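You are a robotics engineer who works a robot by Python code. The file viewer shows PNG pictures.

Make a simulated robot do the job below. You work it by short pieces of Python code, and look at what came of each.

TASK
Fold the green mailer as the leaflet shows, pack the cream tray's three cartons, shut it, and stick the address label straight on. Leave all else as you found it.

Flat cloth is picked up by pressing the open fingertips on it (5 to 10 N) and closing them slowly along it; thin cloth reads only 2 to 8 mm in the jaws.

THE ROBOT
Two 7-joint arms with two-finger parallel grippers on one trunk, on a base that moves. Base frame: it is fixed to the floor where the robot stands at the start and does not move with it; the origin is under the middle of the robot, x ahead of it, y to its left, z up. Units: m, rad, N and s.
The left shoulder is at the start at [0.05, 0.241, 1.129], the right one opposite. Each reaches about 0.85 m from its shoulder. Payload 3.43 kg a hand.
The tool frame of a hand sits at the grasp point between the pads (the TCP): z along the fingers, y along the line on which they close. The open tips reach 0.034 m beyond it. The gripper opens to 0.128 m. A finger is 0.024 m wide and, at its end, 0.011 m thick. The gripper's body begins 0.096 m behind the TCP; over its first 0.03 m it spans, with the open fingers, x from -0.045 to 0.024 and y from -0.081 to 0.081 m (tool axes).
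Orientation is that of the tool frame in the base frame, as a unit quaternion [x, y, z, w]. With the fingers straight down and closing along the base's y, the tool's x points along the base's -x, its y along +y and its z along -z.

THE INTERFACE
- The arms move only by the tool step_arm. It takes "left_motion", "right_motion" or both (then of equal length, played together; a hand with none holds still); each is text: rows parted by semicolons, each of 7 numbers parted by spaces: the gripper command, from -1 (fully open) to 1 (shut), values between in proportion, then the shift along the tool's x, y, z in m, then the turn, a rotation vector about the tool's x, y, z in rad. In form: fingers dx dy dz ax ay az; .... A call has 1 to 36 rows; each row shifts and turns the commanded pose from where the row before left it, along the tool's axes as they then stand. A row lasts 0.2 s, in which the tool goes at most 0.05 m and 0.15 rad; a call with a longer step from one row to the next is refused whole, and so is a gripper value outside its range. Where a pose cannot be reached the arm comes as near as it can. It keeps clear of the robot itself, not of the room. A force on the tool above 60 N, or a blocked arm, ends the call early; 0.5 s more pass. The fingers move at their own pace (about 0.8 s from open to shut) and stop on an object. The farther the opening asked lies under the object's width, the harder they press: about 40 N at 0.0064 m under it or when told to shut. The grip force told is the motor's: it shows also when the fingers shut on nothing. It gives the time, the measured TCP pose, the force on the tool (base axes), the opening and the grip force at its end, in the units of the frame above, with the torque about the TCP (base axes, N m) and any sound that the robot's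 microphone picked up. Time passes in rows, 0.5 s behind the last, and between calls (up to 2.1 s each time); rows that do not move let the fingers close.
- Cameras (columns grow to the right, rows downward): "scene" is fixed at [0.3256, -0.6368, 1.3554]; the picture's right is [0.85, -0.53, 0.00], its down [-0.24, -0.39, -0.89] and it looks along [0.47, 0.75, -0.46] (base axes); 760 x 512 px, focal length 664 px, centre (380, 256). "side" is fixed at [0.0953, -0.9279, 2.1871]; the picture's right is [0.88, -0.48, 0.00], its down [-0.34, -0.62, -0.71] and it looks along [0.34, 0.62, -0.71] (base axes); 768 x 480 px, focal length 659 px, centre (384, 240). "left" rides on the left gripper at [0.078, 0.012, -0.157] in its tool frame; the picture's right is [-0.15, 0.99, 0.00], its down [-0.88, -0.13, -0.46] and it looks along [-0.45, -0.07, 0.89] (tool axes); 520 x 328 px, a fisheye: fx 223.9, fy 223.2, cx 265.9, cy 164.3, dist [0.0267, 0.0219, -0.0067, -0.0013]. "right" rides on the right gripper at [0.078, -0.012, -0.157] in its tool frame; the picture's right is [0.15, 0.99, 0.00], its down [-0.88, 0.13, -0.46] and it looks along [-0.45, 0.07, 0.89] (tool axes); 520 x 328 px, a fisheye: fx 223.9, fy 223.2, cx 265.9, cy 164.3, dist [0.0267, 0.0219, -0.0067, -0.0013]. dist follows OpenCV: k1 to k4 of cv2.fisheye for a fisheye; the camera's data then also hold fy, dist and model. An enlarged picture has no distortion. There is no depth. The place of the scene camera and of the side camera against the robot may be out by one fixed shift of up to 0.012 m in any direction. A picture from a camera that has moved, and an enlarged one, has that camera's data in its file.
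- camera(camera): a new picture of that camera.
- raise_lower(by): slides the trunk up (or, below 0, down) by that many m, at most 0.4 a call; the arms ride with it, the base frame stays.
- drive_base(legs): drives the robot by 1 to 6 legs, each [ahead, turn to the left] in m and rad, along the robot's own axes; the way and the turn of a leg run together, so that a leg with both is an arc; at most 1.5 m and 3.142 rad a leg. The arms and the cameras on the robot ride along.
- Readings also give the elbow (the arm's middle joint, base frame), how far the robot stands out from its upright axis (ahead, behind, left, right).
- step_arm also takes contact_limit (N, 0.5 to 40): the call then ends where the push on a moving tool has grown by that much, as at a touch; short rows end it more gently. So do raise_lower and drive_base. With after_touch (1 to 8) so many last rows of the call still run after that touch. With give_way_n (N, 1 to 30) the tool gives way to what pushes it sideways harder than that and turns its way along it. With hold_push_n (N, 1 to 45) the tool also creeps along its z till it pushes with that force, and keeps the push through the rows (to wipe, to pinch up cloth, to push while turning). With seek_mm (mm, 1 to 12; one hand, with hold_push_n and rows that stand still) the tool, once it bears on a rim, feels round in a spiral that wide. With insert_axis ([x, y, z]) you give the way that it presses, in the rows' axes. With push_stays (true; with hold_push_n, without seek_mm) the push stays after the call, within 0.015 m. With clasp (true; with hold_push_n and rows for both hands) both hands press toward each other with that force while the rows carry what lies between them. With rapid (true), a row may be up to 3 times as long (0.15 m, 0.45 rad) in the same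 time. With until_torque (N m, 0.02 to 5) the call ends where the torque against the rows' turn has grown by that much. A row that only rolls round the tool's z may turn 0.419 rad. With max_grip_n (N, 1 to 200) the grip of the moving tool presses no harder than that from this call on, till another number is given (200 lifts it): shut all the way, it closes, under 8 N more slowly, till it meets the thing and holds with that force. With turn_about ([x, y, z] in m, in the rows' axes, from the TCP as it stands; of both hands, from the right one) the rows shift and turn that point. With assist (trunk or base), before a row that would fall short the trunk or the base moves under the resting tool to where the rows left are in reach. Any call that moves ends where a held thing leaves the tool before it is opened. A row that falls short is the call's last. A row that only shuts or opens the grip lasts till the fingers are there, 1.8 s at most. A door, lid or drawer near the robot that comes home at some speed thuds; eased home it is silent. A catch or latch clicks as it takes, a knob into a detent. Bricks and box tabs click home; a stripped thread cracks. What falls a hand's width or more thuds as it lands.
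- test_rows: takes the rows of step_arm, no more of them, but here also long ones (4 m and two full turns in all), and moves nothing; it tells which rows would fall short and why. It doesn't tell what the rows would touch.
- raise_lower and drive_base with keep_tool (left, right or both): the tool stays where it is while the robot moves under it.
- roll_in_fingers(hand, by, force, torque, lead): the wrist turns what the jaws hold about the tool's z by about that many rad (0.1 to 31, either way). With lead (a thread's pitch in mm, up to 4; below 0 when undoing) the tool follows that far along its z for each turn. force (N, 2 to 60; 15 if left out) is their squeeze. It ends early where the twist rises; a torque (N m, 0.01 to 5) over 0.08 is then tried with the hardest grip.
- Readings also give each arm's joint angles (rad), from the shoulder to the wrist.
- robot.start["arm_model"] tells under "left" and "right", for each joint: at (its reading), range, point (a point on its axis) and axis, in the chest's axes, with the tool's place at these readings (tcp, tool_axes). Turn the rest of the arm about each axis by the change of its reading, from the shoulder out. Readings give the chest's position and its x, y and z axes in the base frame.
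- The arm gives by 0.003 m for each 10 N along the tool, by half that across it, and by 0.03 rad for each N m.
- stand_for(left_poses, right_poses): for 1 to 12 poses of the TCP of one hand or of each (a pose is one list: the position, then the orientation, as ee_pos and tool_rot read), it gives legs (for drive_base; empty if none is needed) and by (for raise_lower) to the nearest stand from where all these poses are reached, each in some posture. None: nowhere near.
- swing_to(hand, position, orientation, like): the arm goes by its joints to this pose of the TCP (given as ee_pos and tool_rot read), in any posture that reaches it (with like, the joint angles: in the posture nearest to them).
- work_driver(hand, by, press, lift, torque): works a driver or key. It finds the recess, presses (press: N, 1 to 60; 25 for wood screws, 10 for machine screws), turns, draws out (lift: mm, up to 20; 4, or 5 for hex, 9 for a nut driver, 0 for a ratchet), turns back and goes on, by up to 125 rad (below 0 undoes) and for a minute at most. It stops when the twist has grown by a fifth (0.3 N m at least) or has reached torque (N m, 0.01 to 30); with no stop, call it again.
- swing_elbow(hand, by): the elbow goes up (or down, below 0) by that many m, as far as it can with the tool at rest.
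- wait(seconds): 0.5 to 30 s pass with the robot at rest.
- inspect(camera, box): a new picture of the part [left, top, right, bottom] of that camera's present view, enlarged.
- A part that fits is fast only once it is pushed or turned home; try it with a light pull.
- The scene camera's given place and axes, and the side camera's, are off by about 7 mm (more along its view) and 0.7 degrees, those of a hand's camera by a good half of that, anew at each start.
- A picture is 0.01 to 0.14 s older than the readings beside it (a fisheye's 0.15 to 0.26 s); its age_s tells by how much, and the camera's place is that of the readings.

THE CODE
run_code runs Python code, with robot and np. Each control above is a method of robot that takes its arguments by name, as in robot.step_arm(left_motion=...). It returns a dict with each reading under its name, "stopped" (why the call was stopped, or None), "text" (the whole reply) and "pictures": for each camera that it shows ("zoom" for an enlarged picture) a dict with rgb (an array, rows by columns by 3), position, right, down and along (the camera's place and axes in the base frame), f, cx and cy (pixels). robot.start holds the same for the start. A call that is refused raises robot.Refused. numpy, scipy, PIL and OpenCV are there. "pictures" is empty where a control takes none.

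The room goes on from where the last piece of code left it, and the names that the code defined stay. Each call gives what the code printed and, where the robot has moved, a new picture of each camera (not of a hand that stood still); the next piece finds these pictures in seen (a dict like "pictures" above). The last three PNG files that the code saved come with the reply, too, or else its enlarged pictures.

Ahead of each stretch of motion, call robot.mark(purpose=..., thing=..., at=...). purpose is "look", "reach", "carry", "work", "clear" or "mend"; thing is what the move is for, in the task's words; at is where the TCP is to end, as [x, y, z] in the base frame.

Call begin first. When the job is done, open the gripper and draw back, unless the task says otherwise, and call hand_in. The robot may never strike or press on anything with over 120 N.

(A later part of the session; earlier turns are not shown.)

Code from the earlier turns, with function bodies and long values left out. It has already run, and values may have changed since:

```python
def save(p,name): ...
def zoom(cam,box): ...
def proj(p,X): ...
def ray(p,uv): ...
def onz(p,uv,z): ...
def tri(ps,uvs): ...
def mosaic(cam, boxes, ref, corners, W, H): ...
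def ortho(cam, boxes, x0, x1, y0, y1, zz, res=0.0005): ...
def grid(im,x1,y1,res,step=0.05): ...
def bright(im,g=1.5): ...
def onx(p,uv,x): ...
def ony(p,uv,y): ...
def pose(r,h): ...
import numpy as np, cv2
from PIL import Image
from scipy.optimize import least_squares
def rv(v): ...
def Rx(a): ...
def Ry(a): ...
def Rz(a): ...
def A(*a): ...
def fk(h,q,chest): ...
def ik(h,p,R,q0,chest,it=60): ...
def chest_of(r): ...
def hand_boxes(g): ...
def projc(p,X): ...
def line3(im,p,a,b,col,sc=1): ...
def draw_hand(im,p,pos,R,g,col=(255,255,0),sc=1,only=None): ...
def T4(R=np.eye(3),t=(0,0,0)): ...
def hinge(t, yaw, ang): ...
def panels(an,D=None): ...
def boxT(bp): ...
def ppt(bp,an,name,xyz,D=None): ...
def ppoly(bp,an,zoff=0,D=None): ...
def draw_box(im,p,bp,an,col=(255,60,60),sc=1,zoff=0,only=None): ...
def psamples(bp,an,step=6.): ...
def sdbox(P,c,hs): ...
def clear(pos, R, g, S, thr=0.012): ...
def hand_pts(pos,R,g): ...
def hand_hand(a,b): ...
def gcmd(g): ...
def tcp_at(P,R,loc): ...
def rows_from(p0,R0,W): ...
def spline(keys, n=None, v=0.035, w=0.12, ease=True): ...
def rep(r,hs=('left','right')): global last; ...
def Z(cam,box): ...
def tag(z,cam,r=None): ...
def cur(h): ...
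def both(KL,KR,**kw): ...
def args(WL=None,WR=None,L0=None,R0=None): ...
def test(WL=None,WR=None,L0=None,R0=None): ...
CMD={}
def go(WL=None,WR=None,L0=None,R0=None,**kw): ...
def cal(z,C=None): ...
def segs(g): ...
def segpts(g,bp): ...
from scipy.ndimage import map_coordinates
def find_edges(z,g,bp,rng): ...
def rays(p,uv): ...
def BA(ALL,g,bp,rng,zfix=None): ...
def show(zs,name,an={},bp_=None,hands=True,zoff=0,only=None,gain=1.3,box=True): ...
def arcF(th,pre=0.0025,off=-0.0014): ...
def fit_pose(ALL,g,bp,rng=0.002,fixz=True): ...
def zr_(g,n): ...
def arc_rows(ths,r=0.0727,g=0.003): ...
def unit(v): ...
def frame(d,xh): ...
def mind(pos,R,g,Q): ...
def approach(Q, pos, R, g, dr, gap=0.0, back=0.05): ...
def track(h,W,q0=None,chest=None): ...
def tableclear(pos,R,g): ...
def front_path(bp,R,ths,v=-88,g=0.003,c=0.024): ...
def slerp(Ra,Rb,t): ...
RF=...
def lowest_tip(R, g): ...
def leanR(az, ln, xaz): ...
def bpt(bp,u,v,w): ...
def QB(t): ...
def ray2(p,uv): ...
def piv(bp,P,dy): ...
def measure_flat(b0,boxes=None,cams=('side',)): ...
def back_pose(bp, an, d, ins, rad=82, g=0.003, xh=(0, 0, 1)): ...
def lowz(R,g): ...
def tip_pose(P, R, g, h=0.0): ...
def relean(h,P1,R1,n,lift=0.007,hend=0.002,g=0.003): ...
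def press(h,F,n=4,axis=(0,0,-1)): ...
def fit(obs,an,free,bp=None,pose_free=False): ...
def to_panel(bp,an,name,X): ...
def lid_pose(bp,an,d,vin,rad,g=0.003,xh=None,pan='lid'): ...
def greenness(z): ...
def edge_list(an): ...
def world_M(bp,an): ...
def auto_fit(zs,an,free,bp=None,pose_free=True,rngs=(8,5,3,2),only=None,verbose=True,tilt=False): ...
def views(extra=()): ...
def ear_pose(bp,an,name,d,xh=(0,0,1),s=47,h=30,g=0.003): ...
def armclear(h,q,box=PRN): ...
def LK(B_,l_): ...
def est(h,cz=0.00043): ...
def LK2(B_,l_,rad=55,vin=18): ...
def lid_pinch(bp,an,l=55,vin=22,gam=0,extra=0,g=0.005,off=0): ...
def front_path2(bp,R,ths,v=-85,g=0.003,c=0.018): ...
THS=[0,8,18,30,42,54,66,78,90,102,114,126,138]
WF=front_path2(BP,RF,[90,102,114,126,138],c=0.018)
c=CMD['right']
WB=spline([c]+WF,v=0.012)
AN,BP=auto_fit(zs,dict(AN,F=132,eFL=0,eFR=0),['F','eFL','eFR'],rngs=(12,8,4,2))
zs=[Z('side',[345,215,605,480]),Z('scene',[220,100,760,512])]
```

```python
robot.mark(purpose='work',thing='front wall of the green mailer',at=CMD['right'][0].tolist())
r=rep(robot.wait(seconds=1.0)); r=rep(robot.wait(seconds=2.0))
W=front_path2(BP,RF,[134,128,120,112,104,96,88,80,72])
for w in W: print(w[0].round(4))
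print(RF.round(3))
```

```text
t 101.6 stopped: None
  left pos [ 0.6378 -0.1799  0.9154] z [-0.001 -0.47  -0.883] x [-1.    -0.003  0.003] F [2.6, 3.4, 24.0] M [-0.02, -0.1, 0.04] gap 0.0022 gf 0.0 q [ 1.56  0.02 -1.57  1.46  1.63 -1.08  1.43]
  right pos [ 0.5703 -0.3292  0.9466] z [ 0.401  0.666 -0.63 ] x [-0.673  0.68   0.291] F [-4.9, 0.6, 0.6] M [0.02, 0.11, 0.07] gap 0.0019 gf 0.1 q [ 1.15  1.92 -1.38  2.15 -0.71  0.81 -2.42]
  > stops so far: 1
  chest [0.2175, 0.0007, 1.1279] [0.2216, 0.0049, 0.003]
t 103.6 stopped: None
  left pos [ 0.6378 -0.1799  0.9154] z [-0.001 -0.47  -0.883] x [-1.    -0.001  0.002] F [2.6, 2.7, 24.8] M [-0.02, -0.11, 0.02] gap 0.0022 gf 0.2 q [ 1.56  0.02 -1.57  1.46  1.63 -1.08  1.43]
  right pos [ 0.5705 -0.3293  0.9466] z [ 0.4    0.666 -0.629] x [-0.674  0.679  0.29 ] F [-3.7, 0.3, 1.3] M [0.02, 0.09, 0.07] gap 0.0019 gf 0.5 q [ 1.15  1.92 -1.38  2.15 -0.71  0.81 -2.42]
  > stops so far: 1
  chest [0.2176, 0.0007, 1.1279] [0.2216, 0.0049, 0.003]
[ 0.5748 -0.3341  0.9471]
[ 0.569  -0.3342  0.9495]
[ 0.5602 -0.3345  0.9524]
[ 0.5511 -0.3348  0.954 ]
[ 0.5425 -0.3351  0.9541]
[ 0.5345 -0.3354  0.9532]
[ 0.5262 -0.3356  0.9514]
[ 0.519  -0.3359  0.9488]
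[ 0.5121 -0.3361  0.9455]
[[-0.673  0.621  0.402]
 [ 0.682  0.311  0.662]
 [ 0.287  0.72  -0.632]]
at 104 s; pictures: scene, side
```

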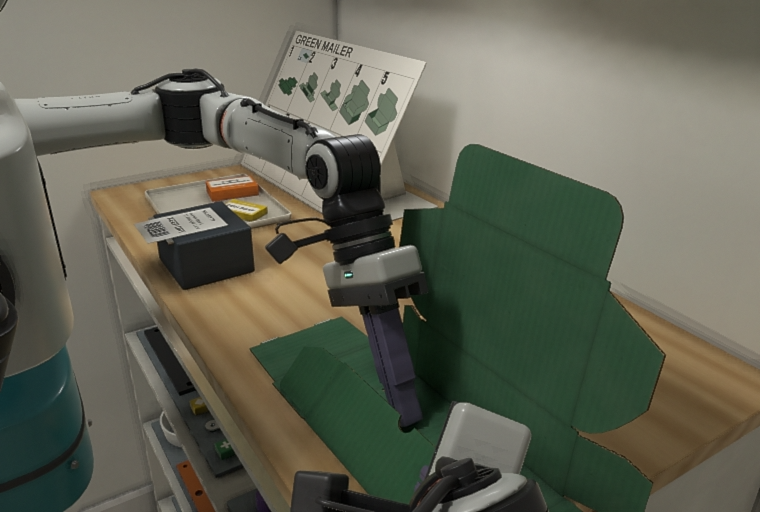

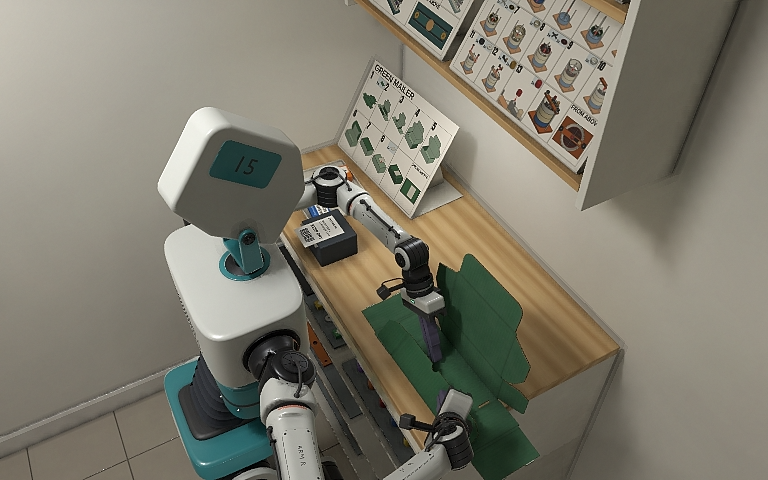

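```python
r=rep(robot.wait(seconds=4.0),('right',))
off=A(0,0.004,0)
W=[(p+off,R,g_) for p,R,g_ in front_path2(BP,RF,[126,118,109,100,92,84,77,71])]
print([w[0].round(4) for w in W])
S=psamples(BP,dict(AN,F=80),4.)
print(clear(*W[-1],S,0.02))
test(WR=W,R0=CMD['right'])
```

```text
t 107.6 stopped: None
  right pos [ 0.5706 -0.3293  0.9466] z [ 0.4    0.666 -0.629] x [-0.674  0.679  0.29 ] F [-3.7, -0.4, 0.3] M [0.02, 0.11, 0.05] gap 0.0019 gf 0.6 q [ 1.15  1.92 -1.38  2.15 -0.71  0.81 -2.42]
  > stops so far: 1
  chest [0.2176, 0.0007, 1.1279] [0.2216, 0.0049, 0.003]
[array([ 0.5668, -0.3303,  0.9504]), array([ 0.5581, -0.3306,  0.9528]), array([ 0.548 , -0.3309,  0.9541]), array([ 0.5382, -0.3312,  0.9538]), array([ 0.53  , -0.3315,  0.9524]), array([ 0.5228, -0.3317,  0.9502]), array([ 0.5163, -0.3319,  0.9476]), array([ 0.5113, -0.3321,  0.9451])]
[(np.float64(8.1), 'tip+1', 'F'), (np.float64(18.4), 'tip-1', 'F'), (np.float64(19.5), 'fin+1', 'F')]
TEST: every row is in reach
at 108 s; pictures: scene, side
```

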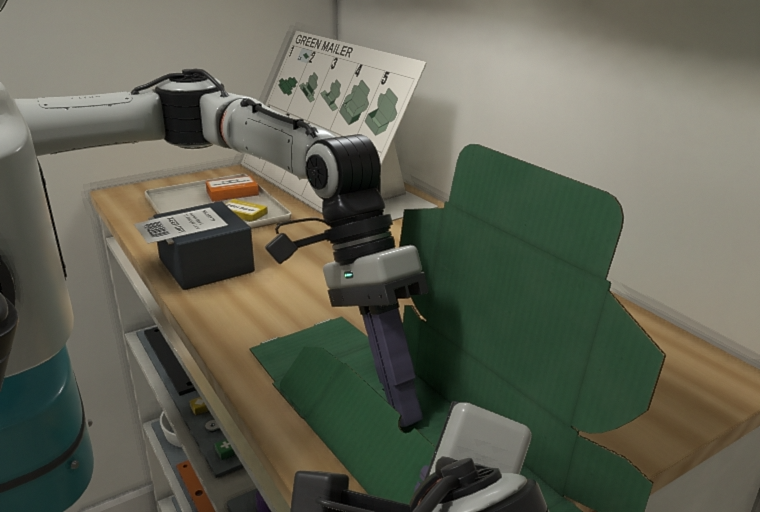

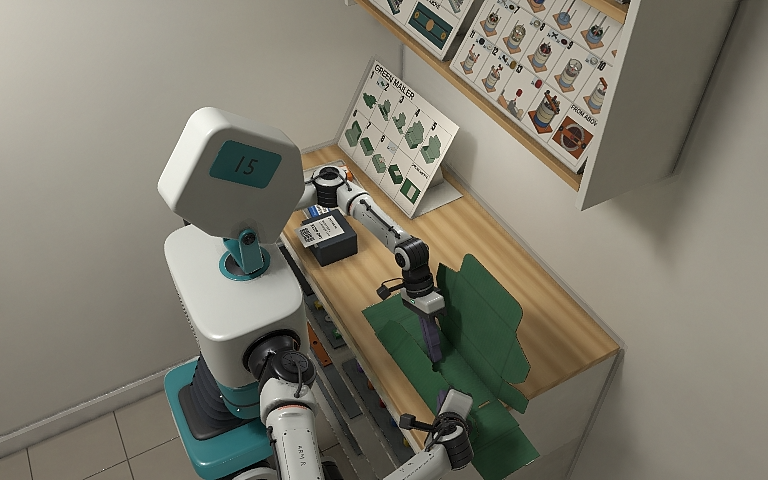

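```python
robot.mark(purpose='clear',thing='front wall of the green mailer',at=W[-1][0].tolist())
r=go(WR=W,R0=CMD['right'])
zs=views()
AN2,BP2=auto_fit(zs,dict(AN,F=83,eFL=-3,eFR=-3),['F','eFL','eFR','B','lid'],rngs=(10,8,5,3,2))
zs2=[Z('side',[345,280,605,480]),Z('scene',[220,200,760,512])]
show(zs2,'a.png',an=AN2,bp_=BP2)
```

```text
t 110.1 stopped: None
  left pos [ 0.6378 -0.1801  0.9153] z [-0.001 -0.47  -0.883] x [-1.    -0.001  0.002] F [2.7, 2.7, 25.5] M [-0.02, -0.08, 0.06] gap 0.0022 gf 0.0 q [ 1.56  0.02 -1.57  1.46  1.63 -1.08  1.42]
  right pos [ 0.5103 -0.3305  0.9448] z [ 0.405  0.664 -0.629] x [-0.674  0.681  0.285] F [1.3, -0.6, 0.0] M [0.04, 0.01, 0.01] gap 0.0019 gf 0.0 q [ 1.19  2.13 -1.49  2.28 -0.65  0.83 -2.56]
  > right joints allow a turn about the tool's z of: [6.283, -0.698]
  > stops so far: 1
  chest [0.2179, 0.0006, 1.1279] [0.2216, 0.0049, 0.003]
  err right [-1.   1.6 -0.3] [ 0.12 -0.26 -0.03]
{'F': 158.9, 'eFL': 1.3, 'eFR': 0.7, 'B': 85.4, 'lid': -3.4} [ 0.6277 -0.2406  0.8805  2.1696] med 0.28 {'base': 44, 'F': 41, 'eBL': 32, 'eBR': 28, 'lid': 12, 'tuck': 72, 'dL': 36, 'dR': 43, 'oL': 24, 'iL': 68, 'oR': 13, 'iR': 21}
at 110 s; pictures: scene, right, side, a.png
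```

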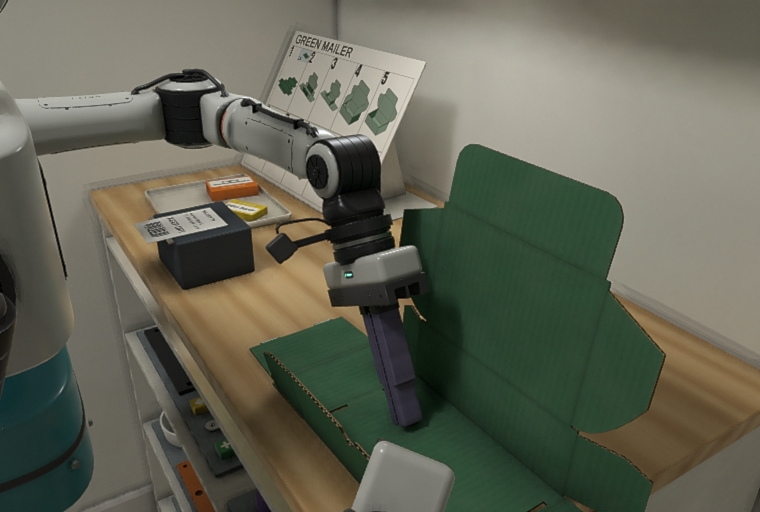

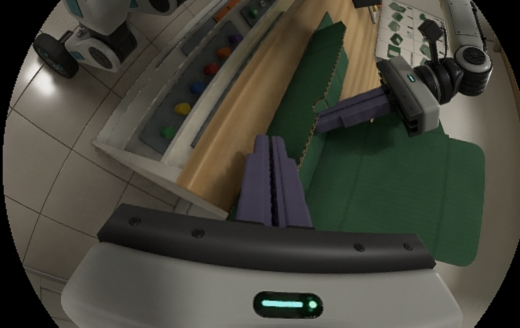

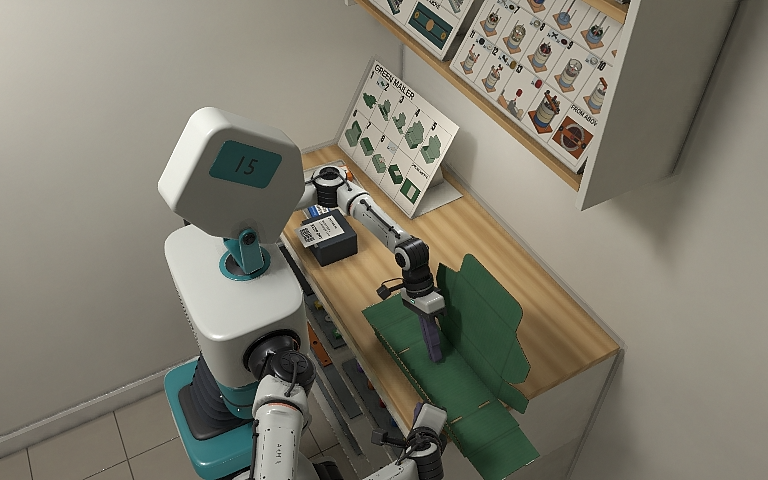

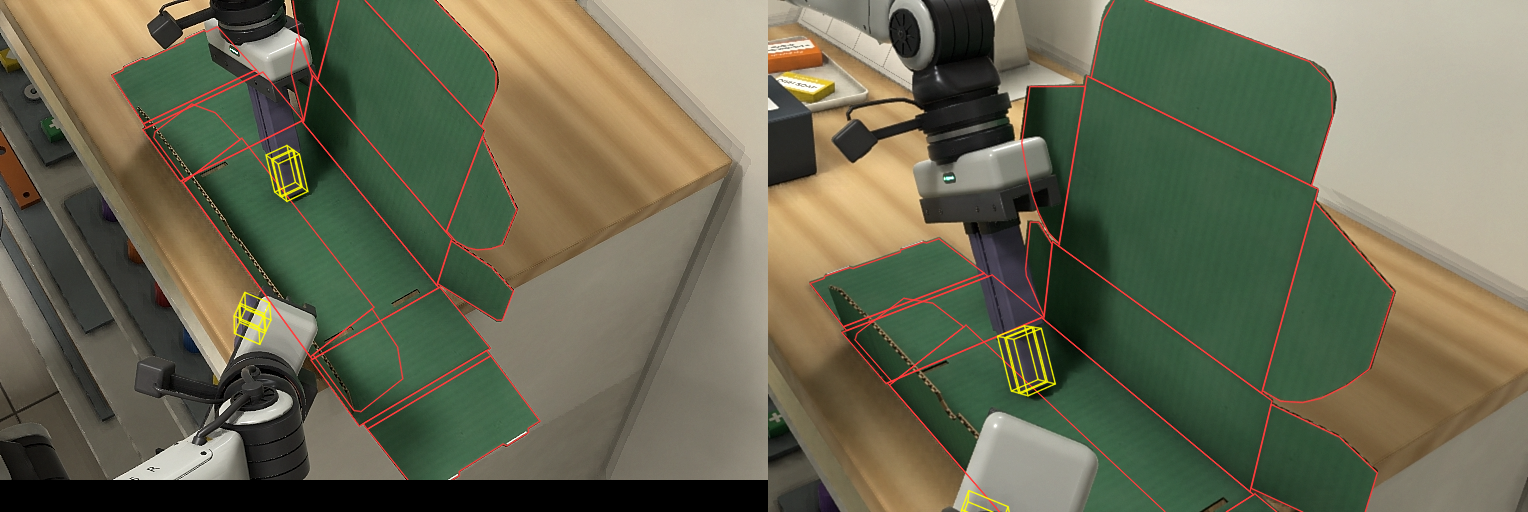

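```python
def cand(zs,name,an,key,vals,pan,bp=None,gain=1.5):
    bp=bp or BP;cols=[(255,0,0),(255,255,0),(0,255,255),(255,0,255),(255,255,255),(255,128,0)];ims=[]
    for z in zs:
        im=np.ascontiguousarray(bright(z['rgb'],gain));zc=cal(z)
        for v,c in zip(vals,cols):
            P=ppoly(bp,dict(an,**{key:v}))
            for n in pan:
                uv=projc(zc,P[n])
                for q in uv: cv2.circle(im,(int(round(q[0])),int(round(q[1]))),2,c,-1)
        ims.append(im)
    H=max(i.shape[0] for i in ims)
    Image.fromarray(np.hstack([np.pad(i,((0,H-i.shape[0]),(0,0),(0,0))) for i in ims])).save(name)
AN.update(F=83,eFL=-3,eFR=-3,B=85.4,lid=-3.4);BP=list(BP2)
za=[Z('side',[355,295,445,385]),Z('scene',[240,325,380,465])]
cand(za,'a.png',AN,'F',[75,80,85,90],['F','eFL','eFR'])
zb=[Z('side',[410,390,500,480]),Z('right',[250,0,400,150])]
cand(zb,'b.png',AN,'F',[75,80,85,90],['F','eFL','eFR'])
```

```text
at 110 s; pictures: a.png, b.png
```

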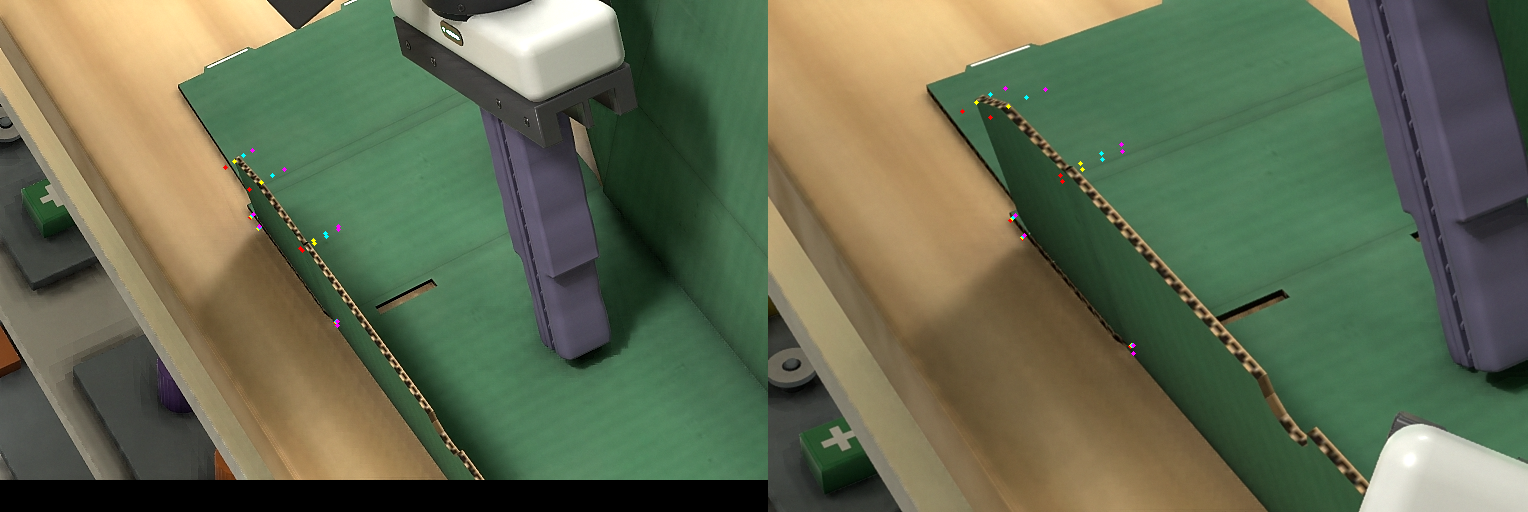

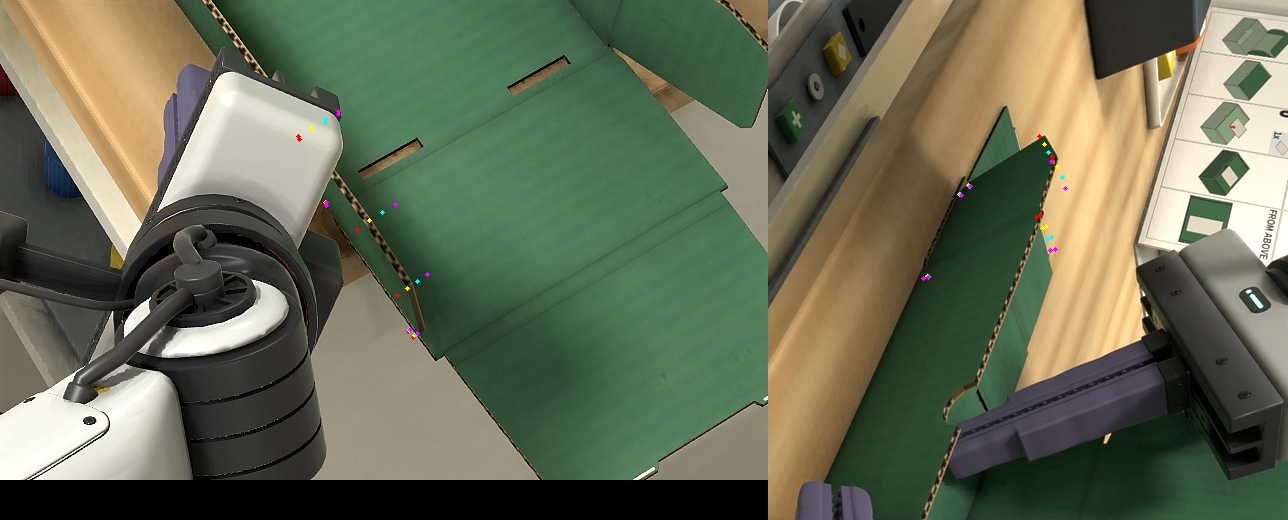

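```python
AN.update(F=78.7,eFL=1,eFR=1)
def ear_path(bp,an,name,es,ds,xhs,hs,s=47,wall=None):
    W=[];wk='F' if name[1]=='F' else 'B'
    for i,e in enumerate(es):
        a=dict(an);a[name]=e
        if wall is not None: a[wk]=wall[i]
        w,S=ear_pose(bp,a,name,ds[i],xhs[i],s=s,h=hs[i]);W.append(w)
        pan=S[name];Ql=(pan-w[0])@w[1];d=np.min([sdbox(Ql,c,hh) for m,c,hh in hand_boxes(w[2])],0);cp=to_panel(bp,a,name,pan[np.argmin(d)])
        oth={k:v for k,v in S.items() if k!=name}
        print(e,w[0].round(4),'contact s,h',cp[:2].round(0),[(float(c[0]),c[1],c[2]) for c in clear(*w,oth,0.012)][:3])
    return W
es=[0,15,35,55,75,95,115,132,144,151]
t=np.linspace(0,1,len(es))
d0=A(0.42,0.62,-0.66);d1=A(0.0,0.64,-0.77)
ds=[unit(d0+(d1-d0)*min(1,x*1.15)) for x in t]
xhs=[A(-0.6,0.9,0)+(A(-1,0.45,0)-A(-0.6,0.9,0))*x for x in t]
hs=np.interp(es,[0,75,151],[32,26,16])
WE=ear_path(BP,AN,'eFR',es,ds,xhs,hs,wall=np.interp(es,[0,15,55,90,151],[79,84,82,79,76]))
for (q,e,el),w in zip(track('right',WE),WE): print(q.round(2),np.round(e,4),round(hand_hand(w,cur('left')),3))
```

```text
0 [ 0.525  -0.4231  0.931 ] contact s,h [ 50. -36.] []
15 [ 0.5434 -0.4253  0.9339] contact s,h [ 53. -36.] []
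35 [ 0.5636 -0.4218  0.9352] contact s,h [ 59. -33.] []
55 [ 0.5812 -0.4109  0.9367] contact s,h [ 47. -36.] []
75 [ 0.5918 -0.3994  0.9382] contact s,h [ 44. -36.] []
95 [ 0.5987 -0.3839  0.9382] contact s,h [ 47. -33.] []
115 [ 0.6004 -0.3668  0.9368] contact s,h [ 49. -33.] []
132 [ 0.5971 -0.3523  0.9344] contact s,h [ 52. -30.] []
144 [ 0.592  -0.343   0.9319] contact s,h [ 53. -27.] []
151 [ 0.5887 -0.3393  0.9304] contact s,h [ 34. -15.] []
Traceback (most recent call last):
  File "code84", line 19, in <module>
    for (q,e,el),w in zip(track('right',WE),WE): print(q.round(2),np.round(e,4),round(hand_hand(w,cur('left')),3))
                                                                                ~~~~~^^^^^^^^^^^^^^^^^^^^^^^^^^^^
TypeError: type tuple doesn't define __round__ method
at 110 s; pictures: none, as the robot has not moved
```

```python
hs=np.interp(es,[0,75,115,151],[28,20,13,13])
WE=ear_path(BP,AN,'eFR',es,ds,xhs,hs,wall=np.interp(es,[0,15,55,90,151],[79,84,82,79,77]))
for (q,e,el),w in zip(track('right',WE),WE): print(q.round(2),np.round(e,4),hand_hand(w,cur('left')),round((w[0][2]+lowz(w[1],w[2])-0.882)*1000,1))
```

```text
0 [ 0.5261 -0.423   0.9272] contact s,h [ 53. -33.] []
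15 [ 0.5445 -0.4251  0.9296] contact s,h [ 53. -30.] []
35 [ 0.5647 -0.4214  0.9304] contact s,h [ 59. -30.] []
55 [ 0.582  -0.4109  0.9313] contact s,h [ 40. -33.] []
75 [ 0.5928 -0.3993  0.9322] contact s,h [ 44. -30.] []
95 [ 0.6001 -0.3845  0.9314] contact s,h [ 47. -27.] []
115 [ 0.6024 -0.3671  0.9289] contact s,h [ 49. -24.] [(10.9, 'tip-1', 'oR'), (11.3, 'tip-1', 'base')]
132 [ 0.5986 -0.3523  0.9286] contact s,h [ 52. -24.] [(10.4, 'tip-1', 'base')]
144 [ 0.5933 -0.343   0.9276] contact s,h [ 49. -21.] [(9.2, 'tip-1', 'base')]
151 [ 0.5898 -0.3392  0.9269] contact s,h [ 34. -12.] [(8.7, 'tip-1', 'base')]
[ 1.25  2.05 -1.54  1.96 -0.63  1.04 -2.8 ] 0.0 (203, 'tip-1') 11.3
[ 1.23  1.96 -1.47  1.89 -0.67  1.1  -2.77] 0.0 (198, 'tip-1') 13.3
[ 1.22  1.86 -1.42  1.82 -0.71  1.15 -2.73] 0.0 (189, 'tip-1') 13.6
[ 1.21  1.77 -1.37  1.78 -0.76  1.21 -2.69] 0.0 (175, 'tip-1') 14.1
[ 1.22  1.69 -1.33  1.75 -0.81  1.26 -2.66] 0.0 (162, 'tip-1') 14.7
[ 1.22  1.63 -1.31  1.74 -0.85  1.3  -2.63] 0.0 (147, 'tip-1') 13.5
[ 1.23  1.57 -1.3   1.74 -0.88  1.34 -2.61] 0.0 (130, 'tip-1') 10.8
[ 1.24  1.53 -1.29  1.76 -0.9   1.37 -2.61] 0.0 (118, 'tip-1') 10.3
[ 1.24  1.51 -1.29  1.77 -0.91  1.4  -2.62] 0.0 (110, 'tip-1') 9.1
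[ 1.24  1.52 -1.29  1.79 -0.91  1.39 -2.66] 0.0001 (107, 'tip-1') 8.7
at 110 s; pictures: none, as the robot has not moved
```

```python
def pathclear(W,S,thr=0.004,skip=()):
    out=[]
    for i,w in enumerate(W):
        c=[x for x in clear(*w,{k:v for k,v in S.items() if k not in skip},thr)]
        if c: out.append((i,[(float(x[0]),x[1],x[2]) for x in c[:2]]))
    return out
def dens(W,step=0.012):
    out=[W[0]]
    for a,b in zip(W[:-1],W[1:]):
        n=int(np.ceil(np.linalg.norm(b[0]-a[0])/step))
        for k in range(1,n+1): out.append((a[0]+(b[0]-a[0])*k/n,slerp(a[1],b[1],k/n),b[2]))
    return out
c0=cur('right')
K=[c0,(A(0.507,-0.375,0.936),slerp(RF,WE[0][1],0.5),0.003),(A(0.514,-0.412,0.929),WE[0][1],0.003)]
Wa=spline(K,n=5,ease=False)
print(pathclear(Wa,psamples(BP,AN,4.),0.006))
Wall=Wa+dens(WE,0.013)
print(len(Wall));t_=test(WR=Wall)
robot.mark(purpose='work',thing='front right ear of the green mailer',at=Wall[-1][0].tolist())
r=go(WR=Wall+[Wall[-1]]*3)
zs2=[Z('side',[400,330,550,470]),Z('scene',[330,330,600,512])]
show(zs2,'a.png',an=dict(AN,eFR=151,F=77),bp_=BP,only=['F','eFR','base'])
```

```text
[]
22
TEST: every row is in reach
t 115.2 stopped: None
  left pos [ 0.6377 -0.18    0.9153] z [-0.003 -0.471 -0.882] x [-1.    -0.001  0.004] F [2.3, 2.3, 25.8] M [-0.08, -0.09, 0.0] gap 0.0021 gf 0.1 q [ 1.55  0.02 -1.58  1.46  1.63 -1.08  1.42]
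  right pos [ 0.5912 -0.3395  0.9266] z [-0.027  0.639 -0.769] x [-0.954  0.214  0.211] F [1.4, 0.1, 0.4] M [-0.03, -0.06, -0.03] gap 0.0019 gf 0.0 q [ 1.26  1.51 -1.33  1.78 -0.91  1.38 -2.67]
  > right joints allow a turn about the tool's z of: [5.585, -0.349]
  > stops so far: 1
  chest [0.2191, 0.0007, 1.1333] [0.2216, 0.0049, 0.003]
  err right [ 1.4 -0.3 -0.3] [0.03 0.13 0.08]
at 115 s; pictures: scene, right, side, a.png
```

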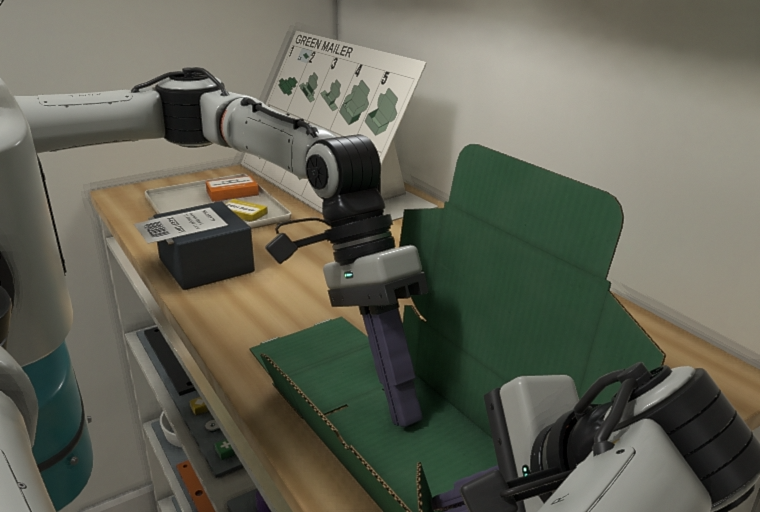

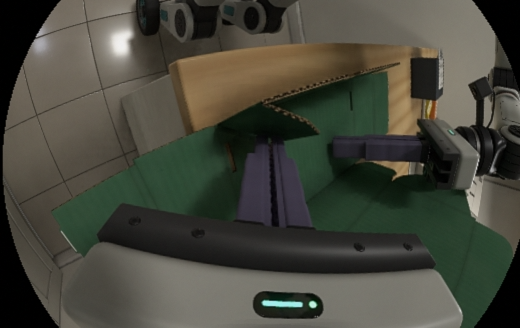

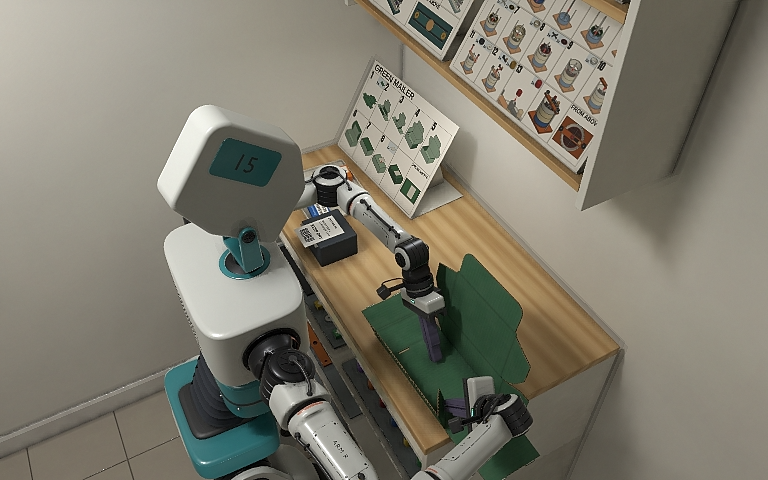

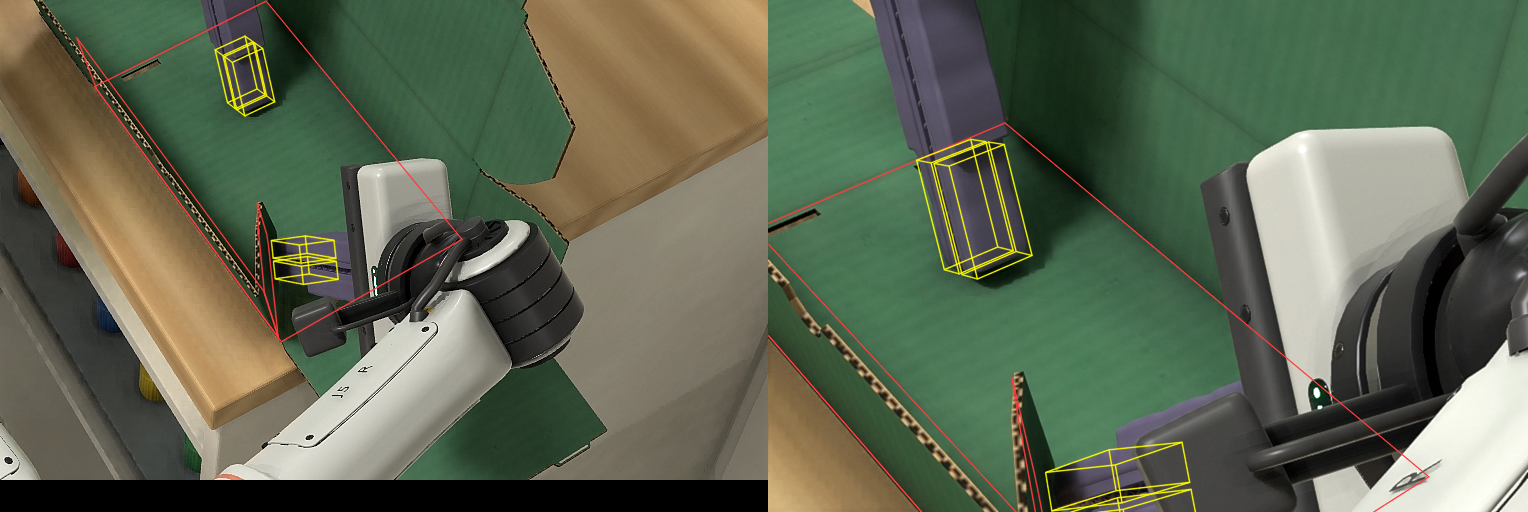

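```python
def efit(zs,an,free,bp=None,pose_free=False,rngs=(9,5,3,2),only=None,verbose=True,draw=None):
    bp=list(bp or BP);an=dict(an)
    for rng in rngs:
        E=[e for e in edge_list(an) if only is None or e[0] in only];MW=world_M(bp,an);OB=[]
        PP=ppoly(bp,an)
        for iz,z in enumerate(zs):
            zc=cal(z);gr=greenness(z);H,W=gr.shape
            for n,pt,nr,t in E:
                if n!='base' and abs(pt[0])<0.01: continue   # hinge side
                if n=='base': continue
                if n in('F','B','lid') and abs(nr[1])>0.9: continue
                if n in('B','lid','oL','oR','sL','sR') and nr[0]>0.9: continue
                M=MW[n];X=(M@np.r_[pt,0,1])[:3];nz=M[:3,2]*1000;vd=unit(zc['position']-X);nw=unit(M[:3,:2]@nr)
                if -vd@zc['along']<0.3 or abs(vd@nz)<0.08: continue
                # hidden behind another panel?
                hid=False
                for m,Mm in MW.items():
                    if m==n: continue
                    Mi=np.linalg.inv(Mm);a=(Mi@np.r_[X,1])[:3];b=(Mi@np.r_[zc['position'],1])[:3]
                    if a[2]*b[2]<0:
                        q=a+(b-a)*a[2]/(a[2]-b[2])
                        if cv2.pointPolygonTest(np.array(PAN0[m],np.float32),(float(q[0]),float(q[1])),True)>-3: hid=True;break
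                if hid: continue
                off=1.5*np.sign(vd@nz);X=(M@np.r_[pt,off,1])[:3];T=M[:3,:2]@t;N=unit(np.cross(T,vd))
                if N@nw<0: N=-N
                ts=np.arange(-rng-1.5,rng+1.5,0.15)/1000;dT=unit(T)
                prs=[]
                for k_ in(-0.003,-0.0015,0,0.0015,0.003):
                    uv=projc(zc,X+dT*k_+ts[:,None]*N)
                    if uv.min()<2 or uv[:,0].max()>W-3 or uv[:,1].max()>H-3: break
                    prs.append(map_coordinates(gr,[uv[:,1],uv[:,0]],order=1))
                if len(prs)<5: continue
                pr=np.mean(prs,0);ins=np.percentile(pr,85)
                if ins<0.05: continue
                k=np.where((pr[:-1]>=0.4*ins)&(pr[1:]<0.4*ins))[0]
                if len(k)==0: continue
                k=k[np.argmin(np.abs(ts[k]))]
                if abs(ts[k])*1000>rng or pr[k:k+12].min()>0.012: continue
                OB.append((n,np.r_[pt,off,1],X+(ts[k]+0.000075)*N,N,iz))
        def un(x):
            a=dict(an);a.update(dict(zip(free,x)));b=list(bp)
            if pose_free: b[0]+=x[-3]/1000;b[1]+=x[-2]/1000;b[3]+=x[-1]
            return a,b
        def f(x):
            a,b=un(x);MW=world_M(b,a)
            return np.r_[[((MW[n]@q)[:3]-Y)@N*1000 for n,q,Y,N,iz in OB],(x-x0)*0.03]
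        x0=np.array([an.get(k,0) for k in free]+([0,0,0] if pose_free else []),float)
        s=least_squares(f,x0,loss='cauchy',f_scale=max(0.7,rng/4));an,bp=un(s.x)
    cnt={}
    for o,e in zip(OB,s.fun): cnt.setdefault(o[0],[]).append(abs(e))
    if verbose: print({k:round(float(an[k]),1) for k in free},np.round(bp,4),{k:(len(v),round(float(np.median(v)),1)) for k,v in cnt.items()})
    return an,bp
PAN0={n:pl for n,(M,pl) in panels({}).items()}
zs=views([Z('right',[180,40,420,190])])
AN2,BP2=efit(zs,dict(AN,F=75,eFR=149),['F','eFR','eFL','B','eBL','eBR','lid','dR'],pose_free=True)
show([zs[1],zs[-1]],'a.png',an=AN2,bp_=BP2)
```

```text
{'F': 72.7, 'eFR': 146.6, 'eFL': 0.8, 'B': 85.6, 'eBL': -22.5, 'eBR': -22.0, 'lid': -3.5, 'dR': 7.3} [ 0.6281 -0.2406  0.8805  2.2028] {'eFR': (30, 0.3), 'eBL': (63, 0.3), 'eBR': (12, 0.0), 'tuck': (72, 0.3), 'dL': (40, 0.5), 'dR': (38, 0.1), 'oL': (27, 0.1), 'iL': (87, 0.3), 'oR': (9, 0.0), 'iR': (16, 0.4), 'F': (22, 0.1), 'eFL': (16, 0.2)}
at 115 s; pictures: a.png
```

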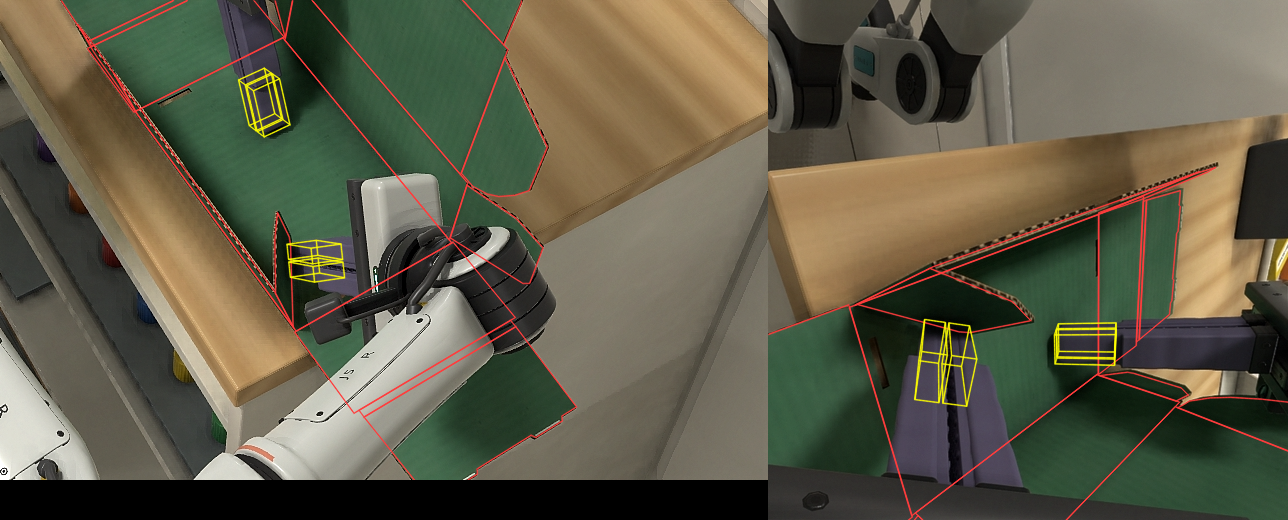

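```python
BP=list(BP2);AN.update(B=85.6,eBL=-22.5,eBR=-22,lid=-3.5,dR=7.3)
ANr=dict(AN,F=78,eFR=87)
esb=[-22,0,25,50,75,100,120,138,152]
for dd in [(0.05,0.7,-0.7),(0.1,0.62,-0.78),(0.0,0.55,-0.83),(0.15,0.7,-0.7)]:
    dsb=[unit(dd)]*len(esb);xb=[A(-1,0.25,0)]*len(esb)
    print(dd)
    WB=ear_path(BP,ANr,'eBR',esb,dsb,xb,np.interp(esb,[-22,75,115,152],[24,20,14,13]),wall=np.interp(esb,[-22,0,25,75,100,152],[86,94,92,87,84,79]))
    for (q,e,el),w in zip(track('right',WB),WB): print('   ',q.round(2),np.round(e,4),hand_hand(w,cur('left')),round((w[0][2]+lowz(w[1],w[2])-0.882)*1000,1))
```

```text
(0.05, 0.7, -0.7)
-22 [ 0.7493 -0.4036  0.9254] contact s,h [67. 38.] []
0 [ 0.7193 -0.4185  0.9287] contact s,h [67. 29.] []
25 [ 0.6971 -0.4209  0.9263] contact s,h [44. 31.] [(10.5, 'tip-1', 'oR')]
50 [ 0.6787 -0.4148  0.9258] contact s,h [47. 32.] [(10.0, 'tip-1', 'oR')]
75 [ 0.6634 -0.3989  0.9267] contact s,h [53. 29.] [(10.5, 'body', 'dR'), (11.0, 'tip-1', 'oR')]
100 [ 0.6572 -0.376   0.9257] contact s,h [37. 26.] [(8.6, 'body', 'dR'), (10.0, 'tip-1', 'oR')]
120 [ 0.6578 -0.3617  0.9248] contact s,h [40. 22.] [(9.0, 'tip-1', 'base'), (9.9, 'tip-1', 'oR')]
138 [ 0.6625 -0.3488  0.9248] contact s,h [43. 22.] [(9.1, 'tip-1', 'base')]
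152 [ 0.6696 -0.339   0.924 ] contact s,h [46. 22.] [(8.3, 'tip-1', 'base'), (8.7, 'body', 'dR')]
    [ 1.01  0.87 -0.48  0.9  -1.46  1.87 -2.99] 0.0162 (187, 'tip-1') 9.6
    [ 0.89  0.87 -0.24  0.97 -1.56  1.99 -2.99] 0.006 (189, 'tip-1') 12.8
    [ 0.8   0.91 -0.2   1.05 -1.51  1.99 -2.99] 0.0005 (185, 'tip-1') 10.5
    [ 0.69  0.95 -0.14  1.17 -1.45  1.97 -2.93] 0.0 (176, 'tip-1') 9.9
    [ 0.58  0.97 -0.08  1.3  -1.4   1.93 -2.86] 0.0 (159, 'tip-1') 10.8
    [ 0.52  0.97 -0.05  1.41 -1.38  1.89 -2.79] 0.0 (136, 'tip-1') 9.9
    [ 0.51  0.95 -0.05  1.46 -1.38  1.87 -2.75] 0.0 (122, 'tip-1') 8.9
    [ 0.52  0.93 -0.07  1.48 -1.39  1.86 -2.72] 0.0 (109, 'tip-1') 9.0
    [ 0.55  0.91 -0.1   1.48 -1.4   1.85 -2.71] 0.0 (100, 'tip-1') 8.2
(0.1, 0.62, -0.78)
-22 [ 0.7505 -0.3993  0.9277] contact s,h [67. 54.] []
0 [ 0.7186 -0.4156  0.9312] contact s,h [67. 34.] [(8.8, 'body', 'dR')]
25 [ 0.6959 -0.4182  0.9288] contact s,h [40. 32.] [(10.3, 'body', 'dR')]
50 [ 0.6779 -0.413   0.9282] contact s,h [46. 29.] [(9.8, 'body', 'dR'), (11.5, 'tip-1', 'oR')]
75 [ 0.6621 -0.3976  0.9291] contact s,h [53. 29.] [(-0.4, 'body', 'dR')]
100 [ 0.6553 -0.3738  0.9282] contact s,h [58. 22.] [(11.5, 'tip-1', 'oR')]
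120 [ 0.6558 -0.3592  0.9273] contact s,h [40. 22.] [(10.6, 'tip-1', 'base'), (10.7, 'tip-1', 'oR')]
138 [ 0.6603 -0.3463  0.9274] contact s,h [43. 22.] [(10.6, 'tip-1', 'base')]
152 [ 0.6675 -0.3363  0.9266] contact s,h [46. 22.] [(9.8, 'tip-1', 'base')]
    [ 1.19  1.01 -0.94  0.99 -1.22  1.67 -2.98] 0.0001 (186, 'tip-1') 10.9
    [ 1.12  1.13 -0.92  1.11 -1.17  1.66 -2.97] 0.0 (188, 'tip-1') 14.4
    [ 1.06  1.21 -0.9   1.22 -1.12  1.62 -2.96] 0.0 (184, 'tip-1') 12.0
    [ 1.01  1.28 -0.9   1.32 -1.08  1.58 -2.94] 0.0 (176, 'tip-1') 11.4
    [ 0.96  1.35 -0.89  1.45 -1.04  1.52 -2.9 ] 0.0 (159, 'tip-1') 12.3
    [ 0.94  1.37 -0.9   1.55 -1.03  1.45 -2.84] 0.0 (135, 'tip-1') 11.4
    [ 0.94  1.36 -0.9   1.59 -1.04  1.43 -2.8 ] 0.0 (121, 'tip-1') 10.5
    [ 0.95  1.34 -0.9   1.61 -1.06  1.41 -2.77] 0.0 (108, 'tip-1') 10.6
    [ 0.97  1.3  -0.91  1.61 -1.08  1.41 -2.74] 0.0 (99, 'tip-1') 9.8
(0.0, 0.55, -0.83)
-22 [ 0.7503 -0.3985  0.9298] contact s,h [67. 50.] []
0 [ 0.721  -0.4132  0.933 ] contact s,h [56. 20.] []
25 [ 0.6991 -0.4158  0.9307] contact s,h [40. 32.] [(-3.8, 'body', 'dR')]
50 [ 0.6813 -0.4108  0.9301] contact s,h [46. 29.] [(-5.1, 'body', 'dR'), (11.7, 'tip-1', 'oR')]
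75 [ 0.6655 -0.3954  0.931 ] contact s,h [53. 29.] [(-12.4, 'body', 'dR'), (8.6, 'body2', 'dR')]
100 [ 0.6585 -0.372   0.9301] contact s,h [38. 23.] [(4.6, 'body', 'dR'), (4.6, 'body2', 'dR'), (11.7, 'tip-1', 'oR')]
120 [ 0.6588 -0.3576  0.9292] contact s,h [40. 22.] [(10.3, 'body', 'dR'), (10.7, 'tip-1', 'base'), (10.8, 'tip-1', 'oR')]
138 [ 0.6632 -0.3443  0.9293] contact s,h [43. 22.] [(10.8, 'body', 'dR'), (10.9, 'tip-1', 'base')]
152 [ 0.6705 -0.3341  0.9285] contact s,h [46. 22.] [(7.0, 'body', 'dR'), (9.1, 'body', 'lid'), (9.7, 'body2', 'dR')]
    [ 1.3   0.94 -1.05  0.91 -1.29  1.76 -2.97] 0.0 (185, 'tip-1') 11.3
    [ 1.25  1.05 -1.03  1.04 -1.25  1.75 -2.95] 0.0 (187, 'tip-1') 14.5
    [ 1.2   1.14 -1.02  1.16 -1.21  1.73 -2.92] 0.0 (183, 'tip-1') 12.2
    [ 1.16  1.21 -1.01  1.27 -1.17  1.69 -2.89] 0.0 (175, 'tip-1') 11.6
    [ 1.13  1.26 -1.    1.4  -1.14  1.64 -2.83] 0.0 (159, 'tip-1') 12.5
    [ 1.11  1.28 -1.01  1.5  -1.13  1.59 -2.77] 0.0 (136, 'tip-1') 11.6
    [ 1.11  1.27 -1.01  1.54 -1.13  1.57 -2.73] 0.0 (121, 'tip-1') 10.7
    [ 1.11  1.25 -1.01  1.55 -1.14  1.55 -2.69] 0.0 (108, 'tip-1') 10.9
    [ 1.12  1.22 -1.02  1.55 -1.16  1.55 -2.67] 0.0 (98, 'tip-1') 10.0
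(0.15, 0.7, -0.7)
-22 [ 0.7504 -0.4014  0.9249] contact s,h [67. 54.] [(11.0, 'body', 'dR')]
0 [ 0.7179 -0.4183  0.9286] contact s,h [67. 31.] []
25 [ 0.6943 -0.421   0.9261] contact s,h [40. 32.] [(11.2, 'tip-1', 'oR')]
50 [ 0.6754 -0.4148  0.9255] contact s,h [47. 32.] [(10.6, 'tip-1', 'oR')]
75 [ 0.6603 -0.3997  0.9264] contact s,h [53. 29.] [(11.5, 'tip-1', 'oR')]
100 [ 0.6538 -0.3758  0.9255] contact s,h [56. 26.] [(10.6, 'tip-1', 'oR'), (11.9, 'tip-1', 'base')]
120 [ 0.6551 -0.3605  0.9244] contact s,h [40. 26.] [(9.6, 'tip-1', 'base'), (10.6, 'tip-1', 'oR')]
138 [ 0.66   -0.3478  0.9245] contact s,h [44. 25.] [(9.6, 'tip-1', 'base')]
152 [ 0.6671 -0.3384  0.9236] contact s,h [47. 25.] [(8.8, 'tip-1', 'base')]
    [ 0.89  0.83 -0.25  0.98 -1.57  1.86 -2.98] 0.0032 (187, 'tip-1') 10.0
    [ 0.78  0.91 -0.18  1.07 -1.5   1.89 -2.97] 0.0 (189, 'tip-1') 13.7
    [ 0.66  0.97 -0.11  1.18 -1.44  1.87 -2.94] 0.0 (184, 'tip-1') 11.2
    [ 0.54  1.01 -0.05  1.3  -1.39  1.84 -2.9 ] 0.0 (175, 'tip-1') 10.6
    [ 0.43  1.03  0.02  1.42 -1.35  1.81 -2.84] 0.0 (159, 'tip-1') 11.5
    [ 0.36  1.02  0.05  1.53 -1.34  1.76 -2.77] 0.0 (135, 'tip-1') 10.5
    [ 0.36  1.    0.04  1.57 -1.35  1.74 -2.74] 0.0 (120, 'tip-1') 9.5
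    [ 0.38  0.98  0.01  1.59 -1.36  1.73 -2.71] 0.0 (108, 'tip-1') 9.5
    [ 0.42  0.96 -0.02  1.59 -1.38  1.72 -2.69] 0.0 (99, 'tip-1') 8.7
at 115 s; pictures: none, as the robot has not moved
```

```python
for xh_ in [(-1,0.0,0),(-1,0.15,0)]:
    dsb=[unit(A(0.10,0.64,-0.76)+(A(0.16,0.72,-0.68)-A(0.10,0.64,-0.76))*x) for x in np.interp(esb,[-22,50,152],[0,1,1])];xb=[A(*xh_)]*len(esb)
    WB=ear_path(BP,ANr,'eBR',esb,dsb,xb,np.interp(esb,[-22,75,115,152],[22,19,13,12]),wall=np.interp(esb,[-22,0,25,75,100,152],[86,94,92,87,84,79]))
    for (q,e,el),w,ee in zip(track('right',WB),WB,esb): print('   ',q.round(2),np.round(e,4),round((w[0][2]+lowz(w[1],w[2])-0.882)*1000,1),[(b_,[(float(c[0]),c[1],c[2]) for c in clear(*w,{k:v for k,v in psamples(BP,dict(ANr,B=b_,eBR=ee),5.).items() if k in('dR','lid')},0.02)][:1]) for b_ in(86,96)])
```

```text
-22 [ 0.7496 -0.4004  0.9251] contact s,h [67. 54.] [(-1.6, 'body', 'dR')]
0 [ 0.7169 -0.4172  0.9279] contact s,h [67. 54.] [(11.5, 'tip-1', 'oR')]
25 [ 0.6961 -0.4214  0.9249] contact s,h [44. 28.] [(9.0, 'tip-1', 'oR')]
50 [ 0.6759 -0.4164  0.9235] contact s,h [50. 29.] [(8.2, 'tip-1', 'oR')]
75 [ 0.6598 -0.3999  0.9247] contact s,h [56. 25.] [(9.4, 'tip-1', 'oR')]
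100 [ 0.6534 -0.3762  0.9237] contact s,h [43. 26.] [(8.5, 'tip-1', 'oR'), (10.0, 'tip-1', 'base')]
120 [ 0.6545 -0.3614  0.9227] contact s,h [40. 26.] [(7.5, 'tip-1', 'base'), (10.8, 'tip-1', 'oR')]
138 [ 0.66   -0.348   0.9227] contact s,h [47. 25.] [(7.4, 'tip-1', 'base')]
152 [ 0.6677 -0.3384  0.9217] contact s,h [49. 25.] [(6.3, 'tip-1', 'base')]
    [ 0.86  0.92 -0.36  1.12 -1.5   1.81 -2.99] 0.0316 8.3 [(86, [(-1.7, 'body', 'dR')]), (96, [])]
    [ 0.74  0.94 -0.17  1.23 -1.51  1.87 -2.99] 0.0252 11.4 [(86, [(17.5, 'body', 'dR')]), (96, [(15.1, 'body', 'dR')])]
    [ 0.62  0.86  0.08  1.29 -1.6   1.98 -2.99] 0.0222 8.9 [(86, []), (96, [])]
    [ 0.51  0.85  0.19  1.35 -1.57  1.99 -2.99] 0.0148 8.1 [(86, []), (96, [])]
    [ 0.44  0.84  0.23  1.41 -1.54  1.99 -2.99] 0.0013 9.3 [(86, []), (96, [(11.4, 'body', 'dR')])]
    [ 0.39  0.81  0.25  1.52 -1.53  1.97 -2.93] 0.0 8.3 [(86, []), (96, [(1.4, 'body', 'dR')])]
    [ 0.38  0.79  0.24  1.56 -1.54  1.95 -2.89] 0.0 7.3 [(86, []), (96, [(0.5, 'body', 'dR')])]
    [ 0.4   0.77  0.22  1.58 -1.55  1.93 -2.87] 0.0 7.2 [(86, [(18.3, 'body', 'dR')]), (96, [(-4.6, 'body', 'dR')])]
    [ 0.42  0.75  0.19  1.58 -1.57  1.92 -2.85] 0.0 6.2 [(86, [(9.8, 'body', 'dR')]), (96, [(-11.4, 'body', 'dR')])]
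-22 [ 0.7499 -0.4003  0.9251] contact s,h [67. 54.] [(6.7, 'body', 'dR')]
0 [ 0.7177 -0.4172  0.928 ] contact s,h [67. 28.] []
25 [ 0.6949 -0.4209  0.9249] contact s,h [44. 28.] [(9.7, 'tip-1', 'oR')]
50 [ 0.6756 -0.4161  0.9235] contact s,h [50. 29.] [(8.9, 'tip-1', 'oR')]
75 [ 0.6598 -0.3997  0.9247] contact s,h [55. 29.] [(10.1, 'tip-1', 'oR')]
100 [ 0.6535 -0.376   0.9237] contact s,h [58. 22.] [(9.1, 'tip-1', 'oR'), (10.1, 'tip-1', 'base')]
120 [ 0.6546 -0.3612  0.9227] contact s,h [40. 26.] [(8.1, 'tip-1', 'base'), (10.3, 'tip-1', 'oR')]
138 [ 0.6598 -0.3482  0.9227] contact s,h [43. 22.] [(8.1, 'tip-1', 'base')]
152 [ 0.667  -0.3388  0.9218] contact s,h [46. 22.] [(7.2, 'tip-1', 'base')]
    [ 0.88  0.84 -0.26  1.04 -1.62  1.89 -2.96] 0.0184 9.1 [(86, [(6.7, 'body', 'dR')]), (96, [])]
    [ 0.75  0.83 -0.03  1.12 -1.67  1.99 -2.98] 0.0144 12.3 [(86, [(17.7, 'body', 'dR')]), (96, [(14.6, 'body', 'dR')])]
    [ 0.65  0.9  -0.01  1.2  -1.55  1.94 -2.98] 0.0045 9.7 [(86, []), (96, [])]
    [ 0.53  0.92  0.08  1.28 -1.48  1.92 -2.97] 0.0 8.9 [(86, []), (96, [])]
    [ 0.42  0.92  0.15  1.41 -1.44  1.9  -2.9 ] 0.0 10.1 [(86, []), (96, [(13.7, 'body', 'dR')])]
    [ 0.36  0.9   0.17  1.52 -1.44  1.87 -2.83] 0.0 9.1 [(86, []), (96, [(-5.7, 'body', 'dR')])]
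    [ 0.36  0.88  0.16  1.56 -1.44  1.85 -2.8 ] 0.0 8.1 [(86, []), (96, [(-5.3, 'body', 'dR')])]
    [ 0.37  0.86  0.14  1.58 -1.45  1.83 -2.77] 0.0 8.1 [(86, [(15.4, 'body', 'dR')]), (96, [(-9.1, 'body', 'dR')])]
    [ 0.4   0.85  0.1   1.58 -1.47  1.82 -2.76] 0.0 7.2 [(86, [(8.3, 'body', 'dR')]), (96, [(-15.6, 'body2', 'dR')])]
at 115 s; pictures: none, as the robot has not moved
```

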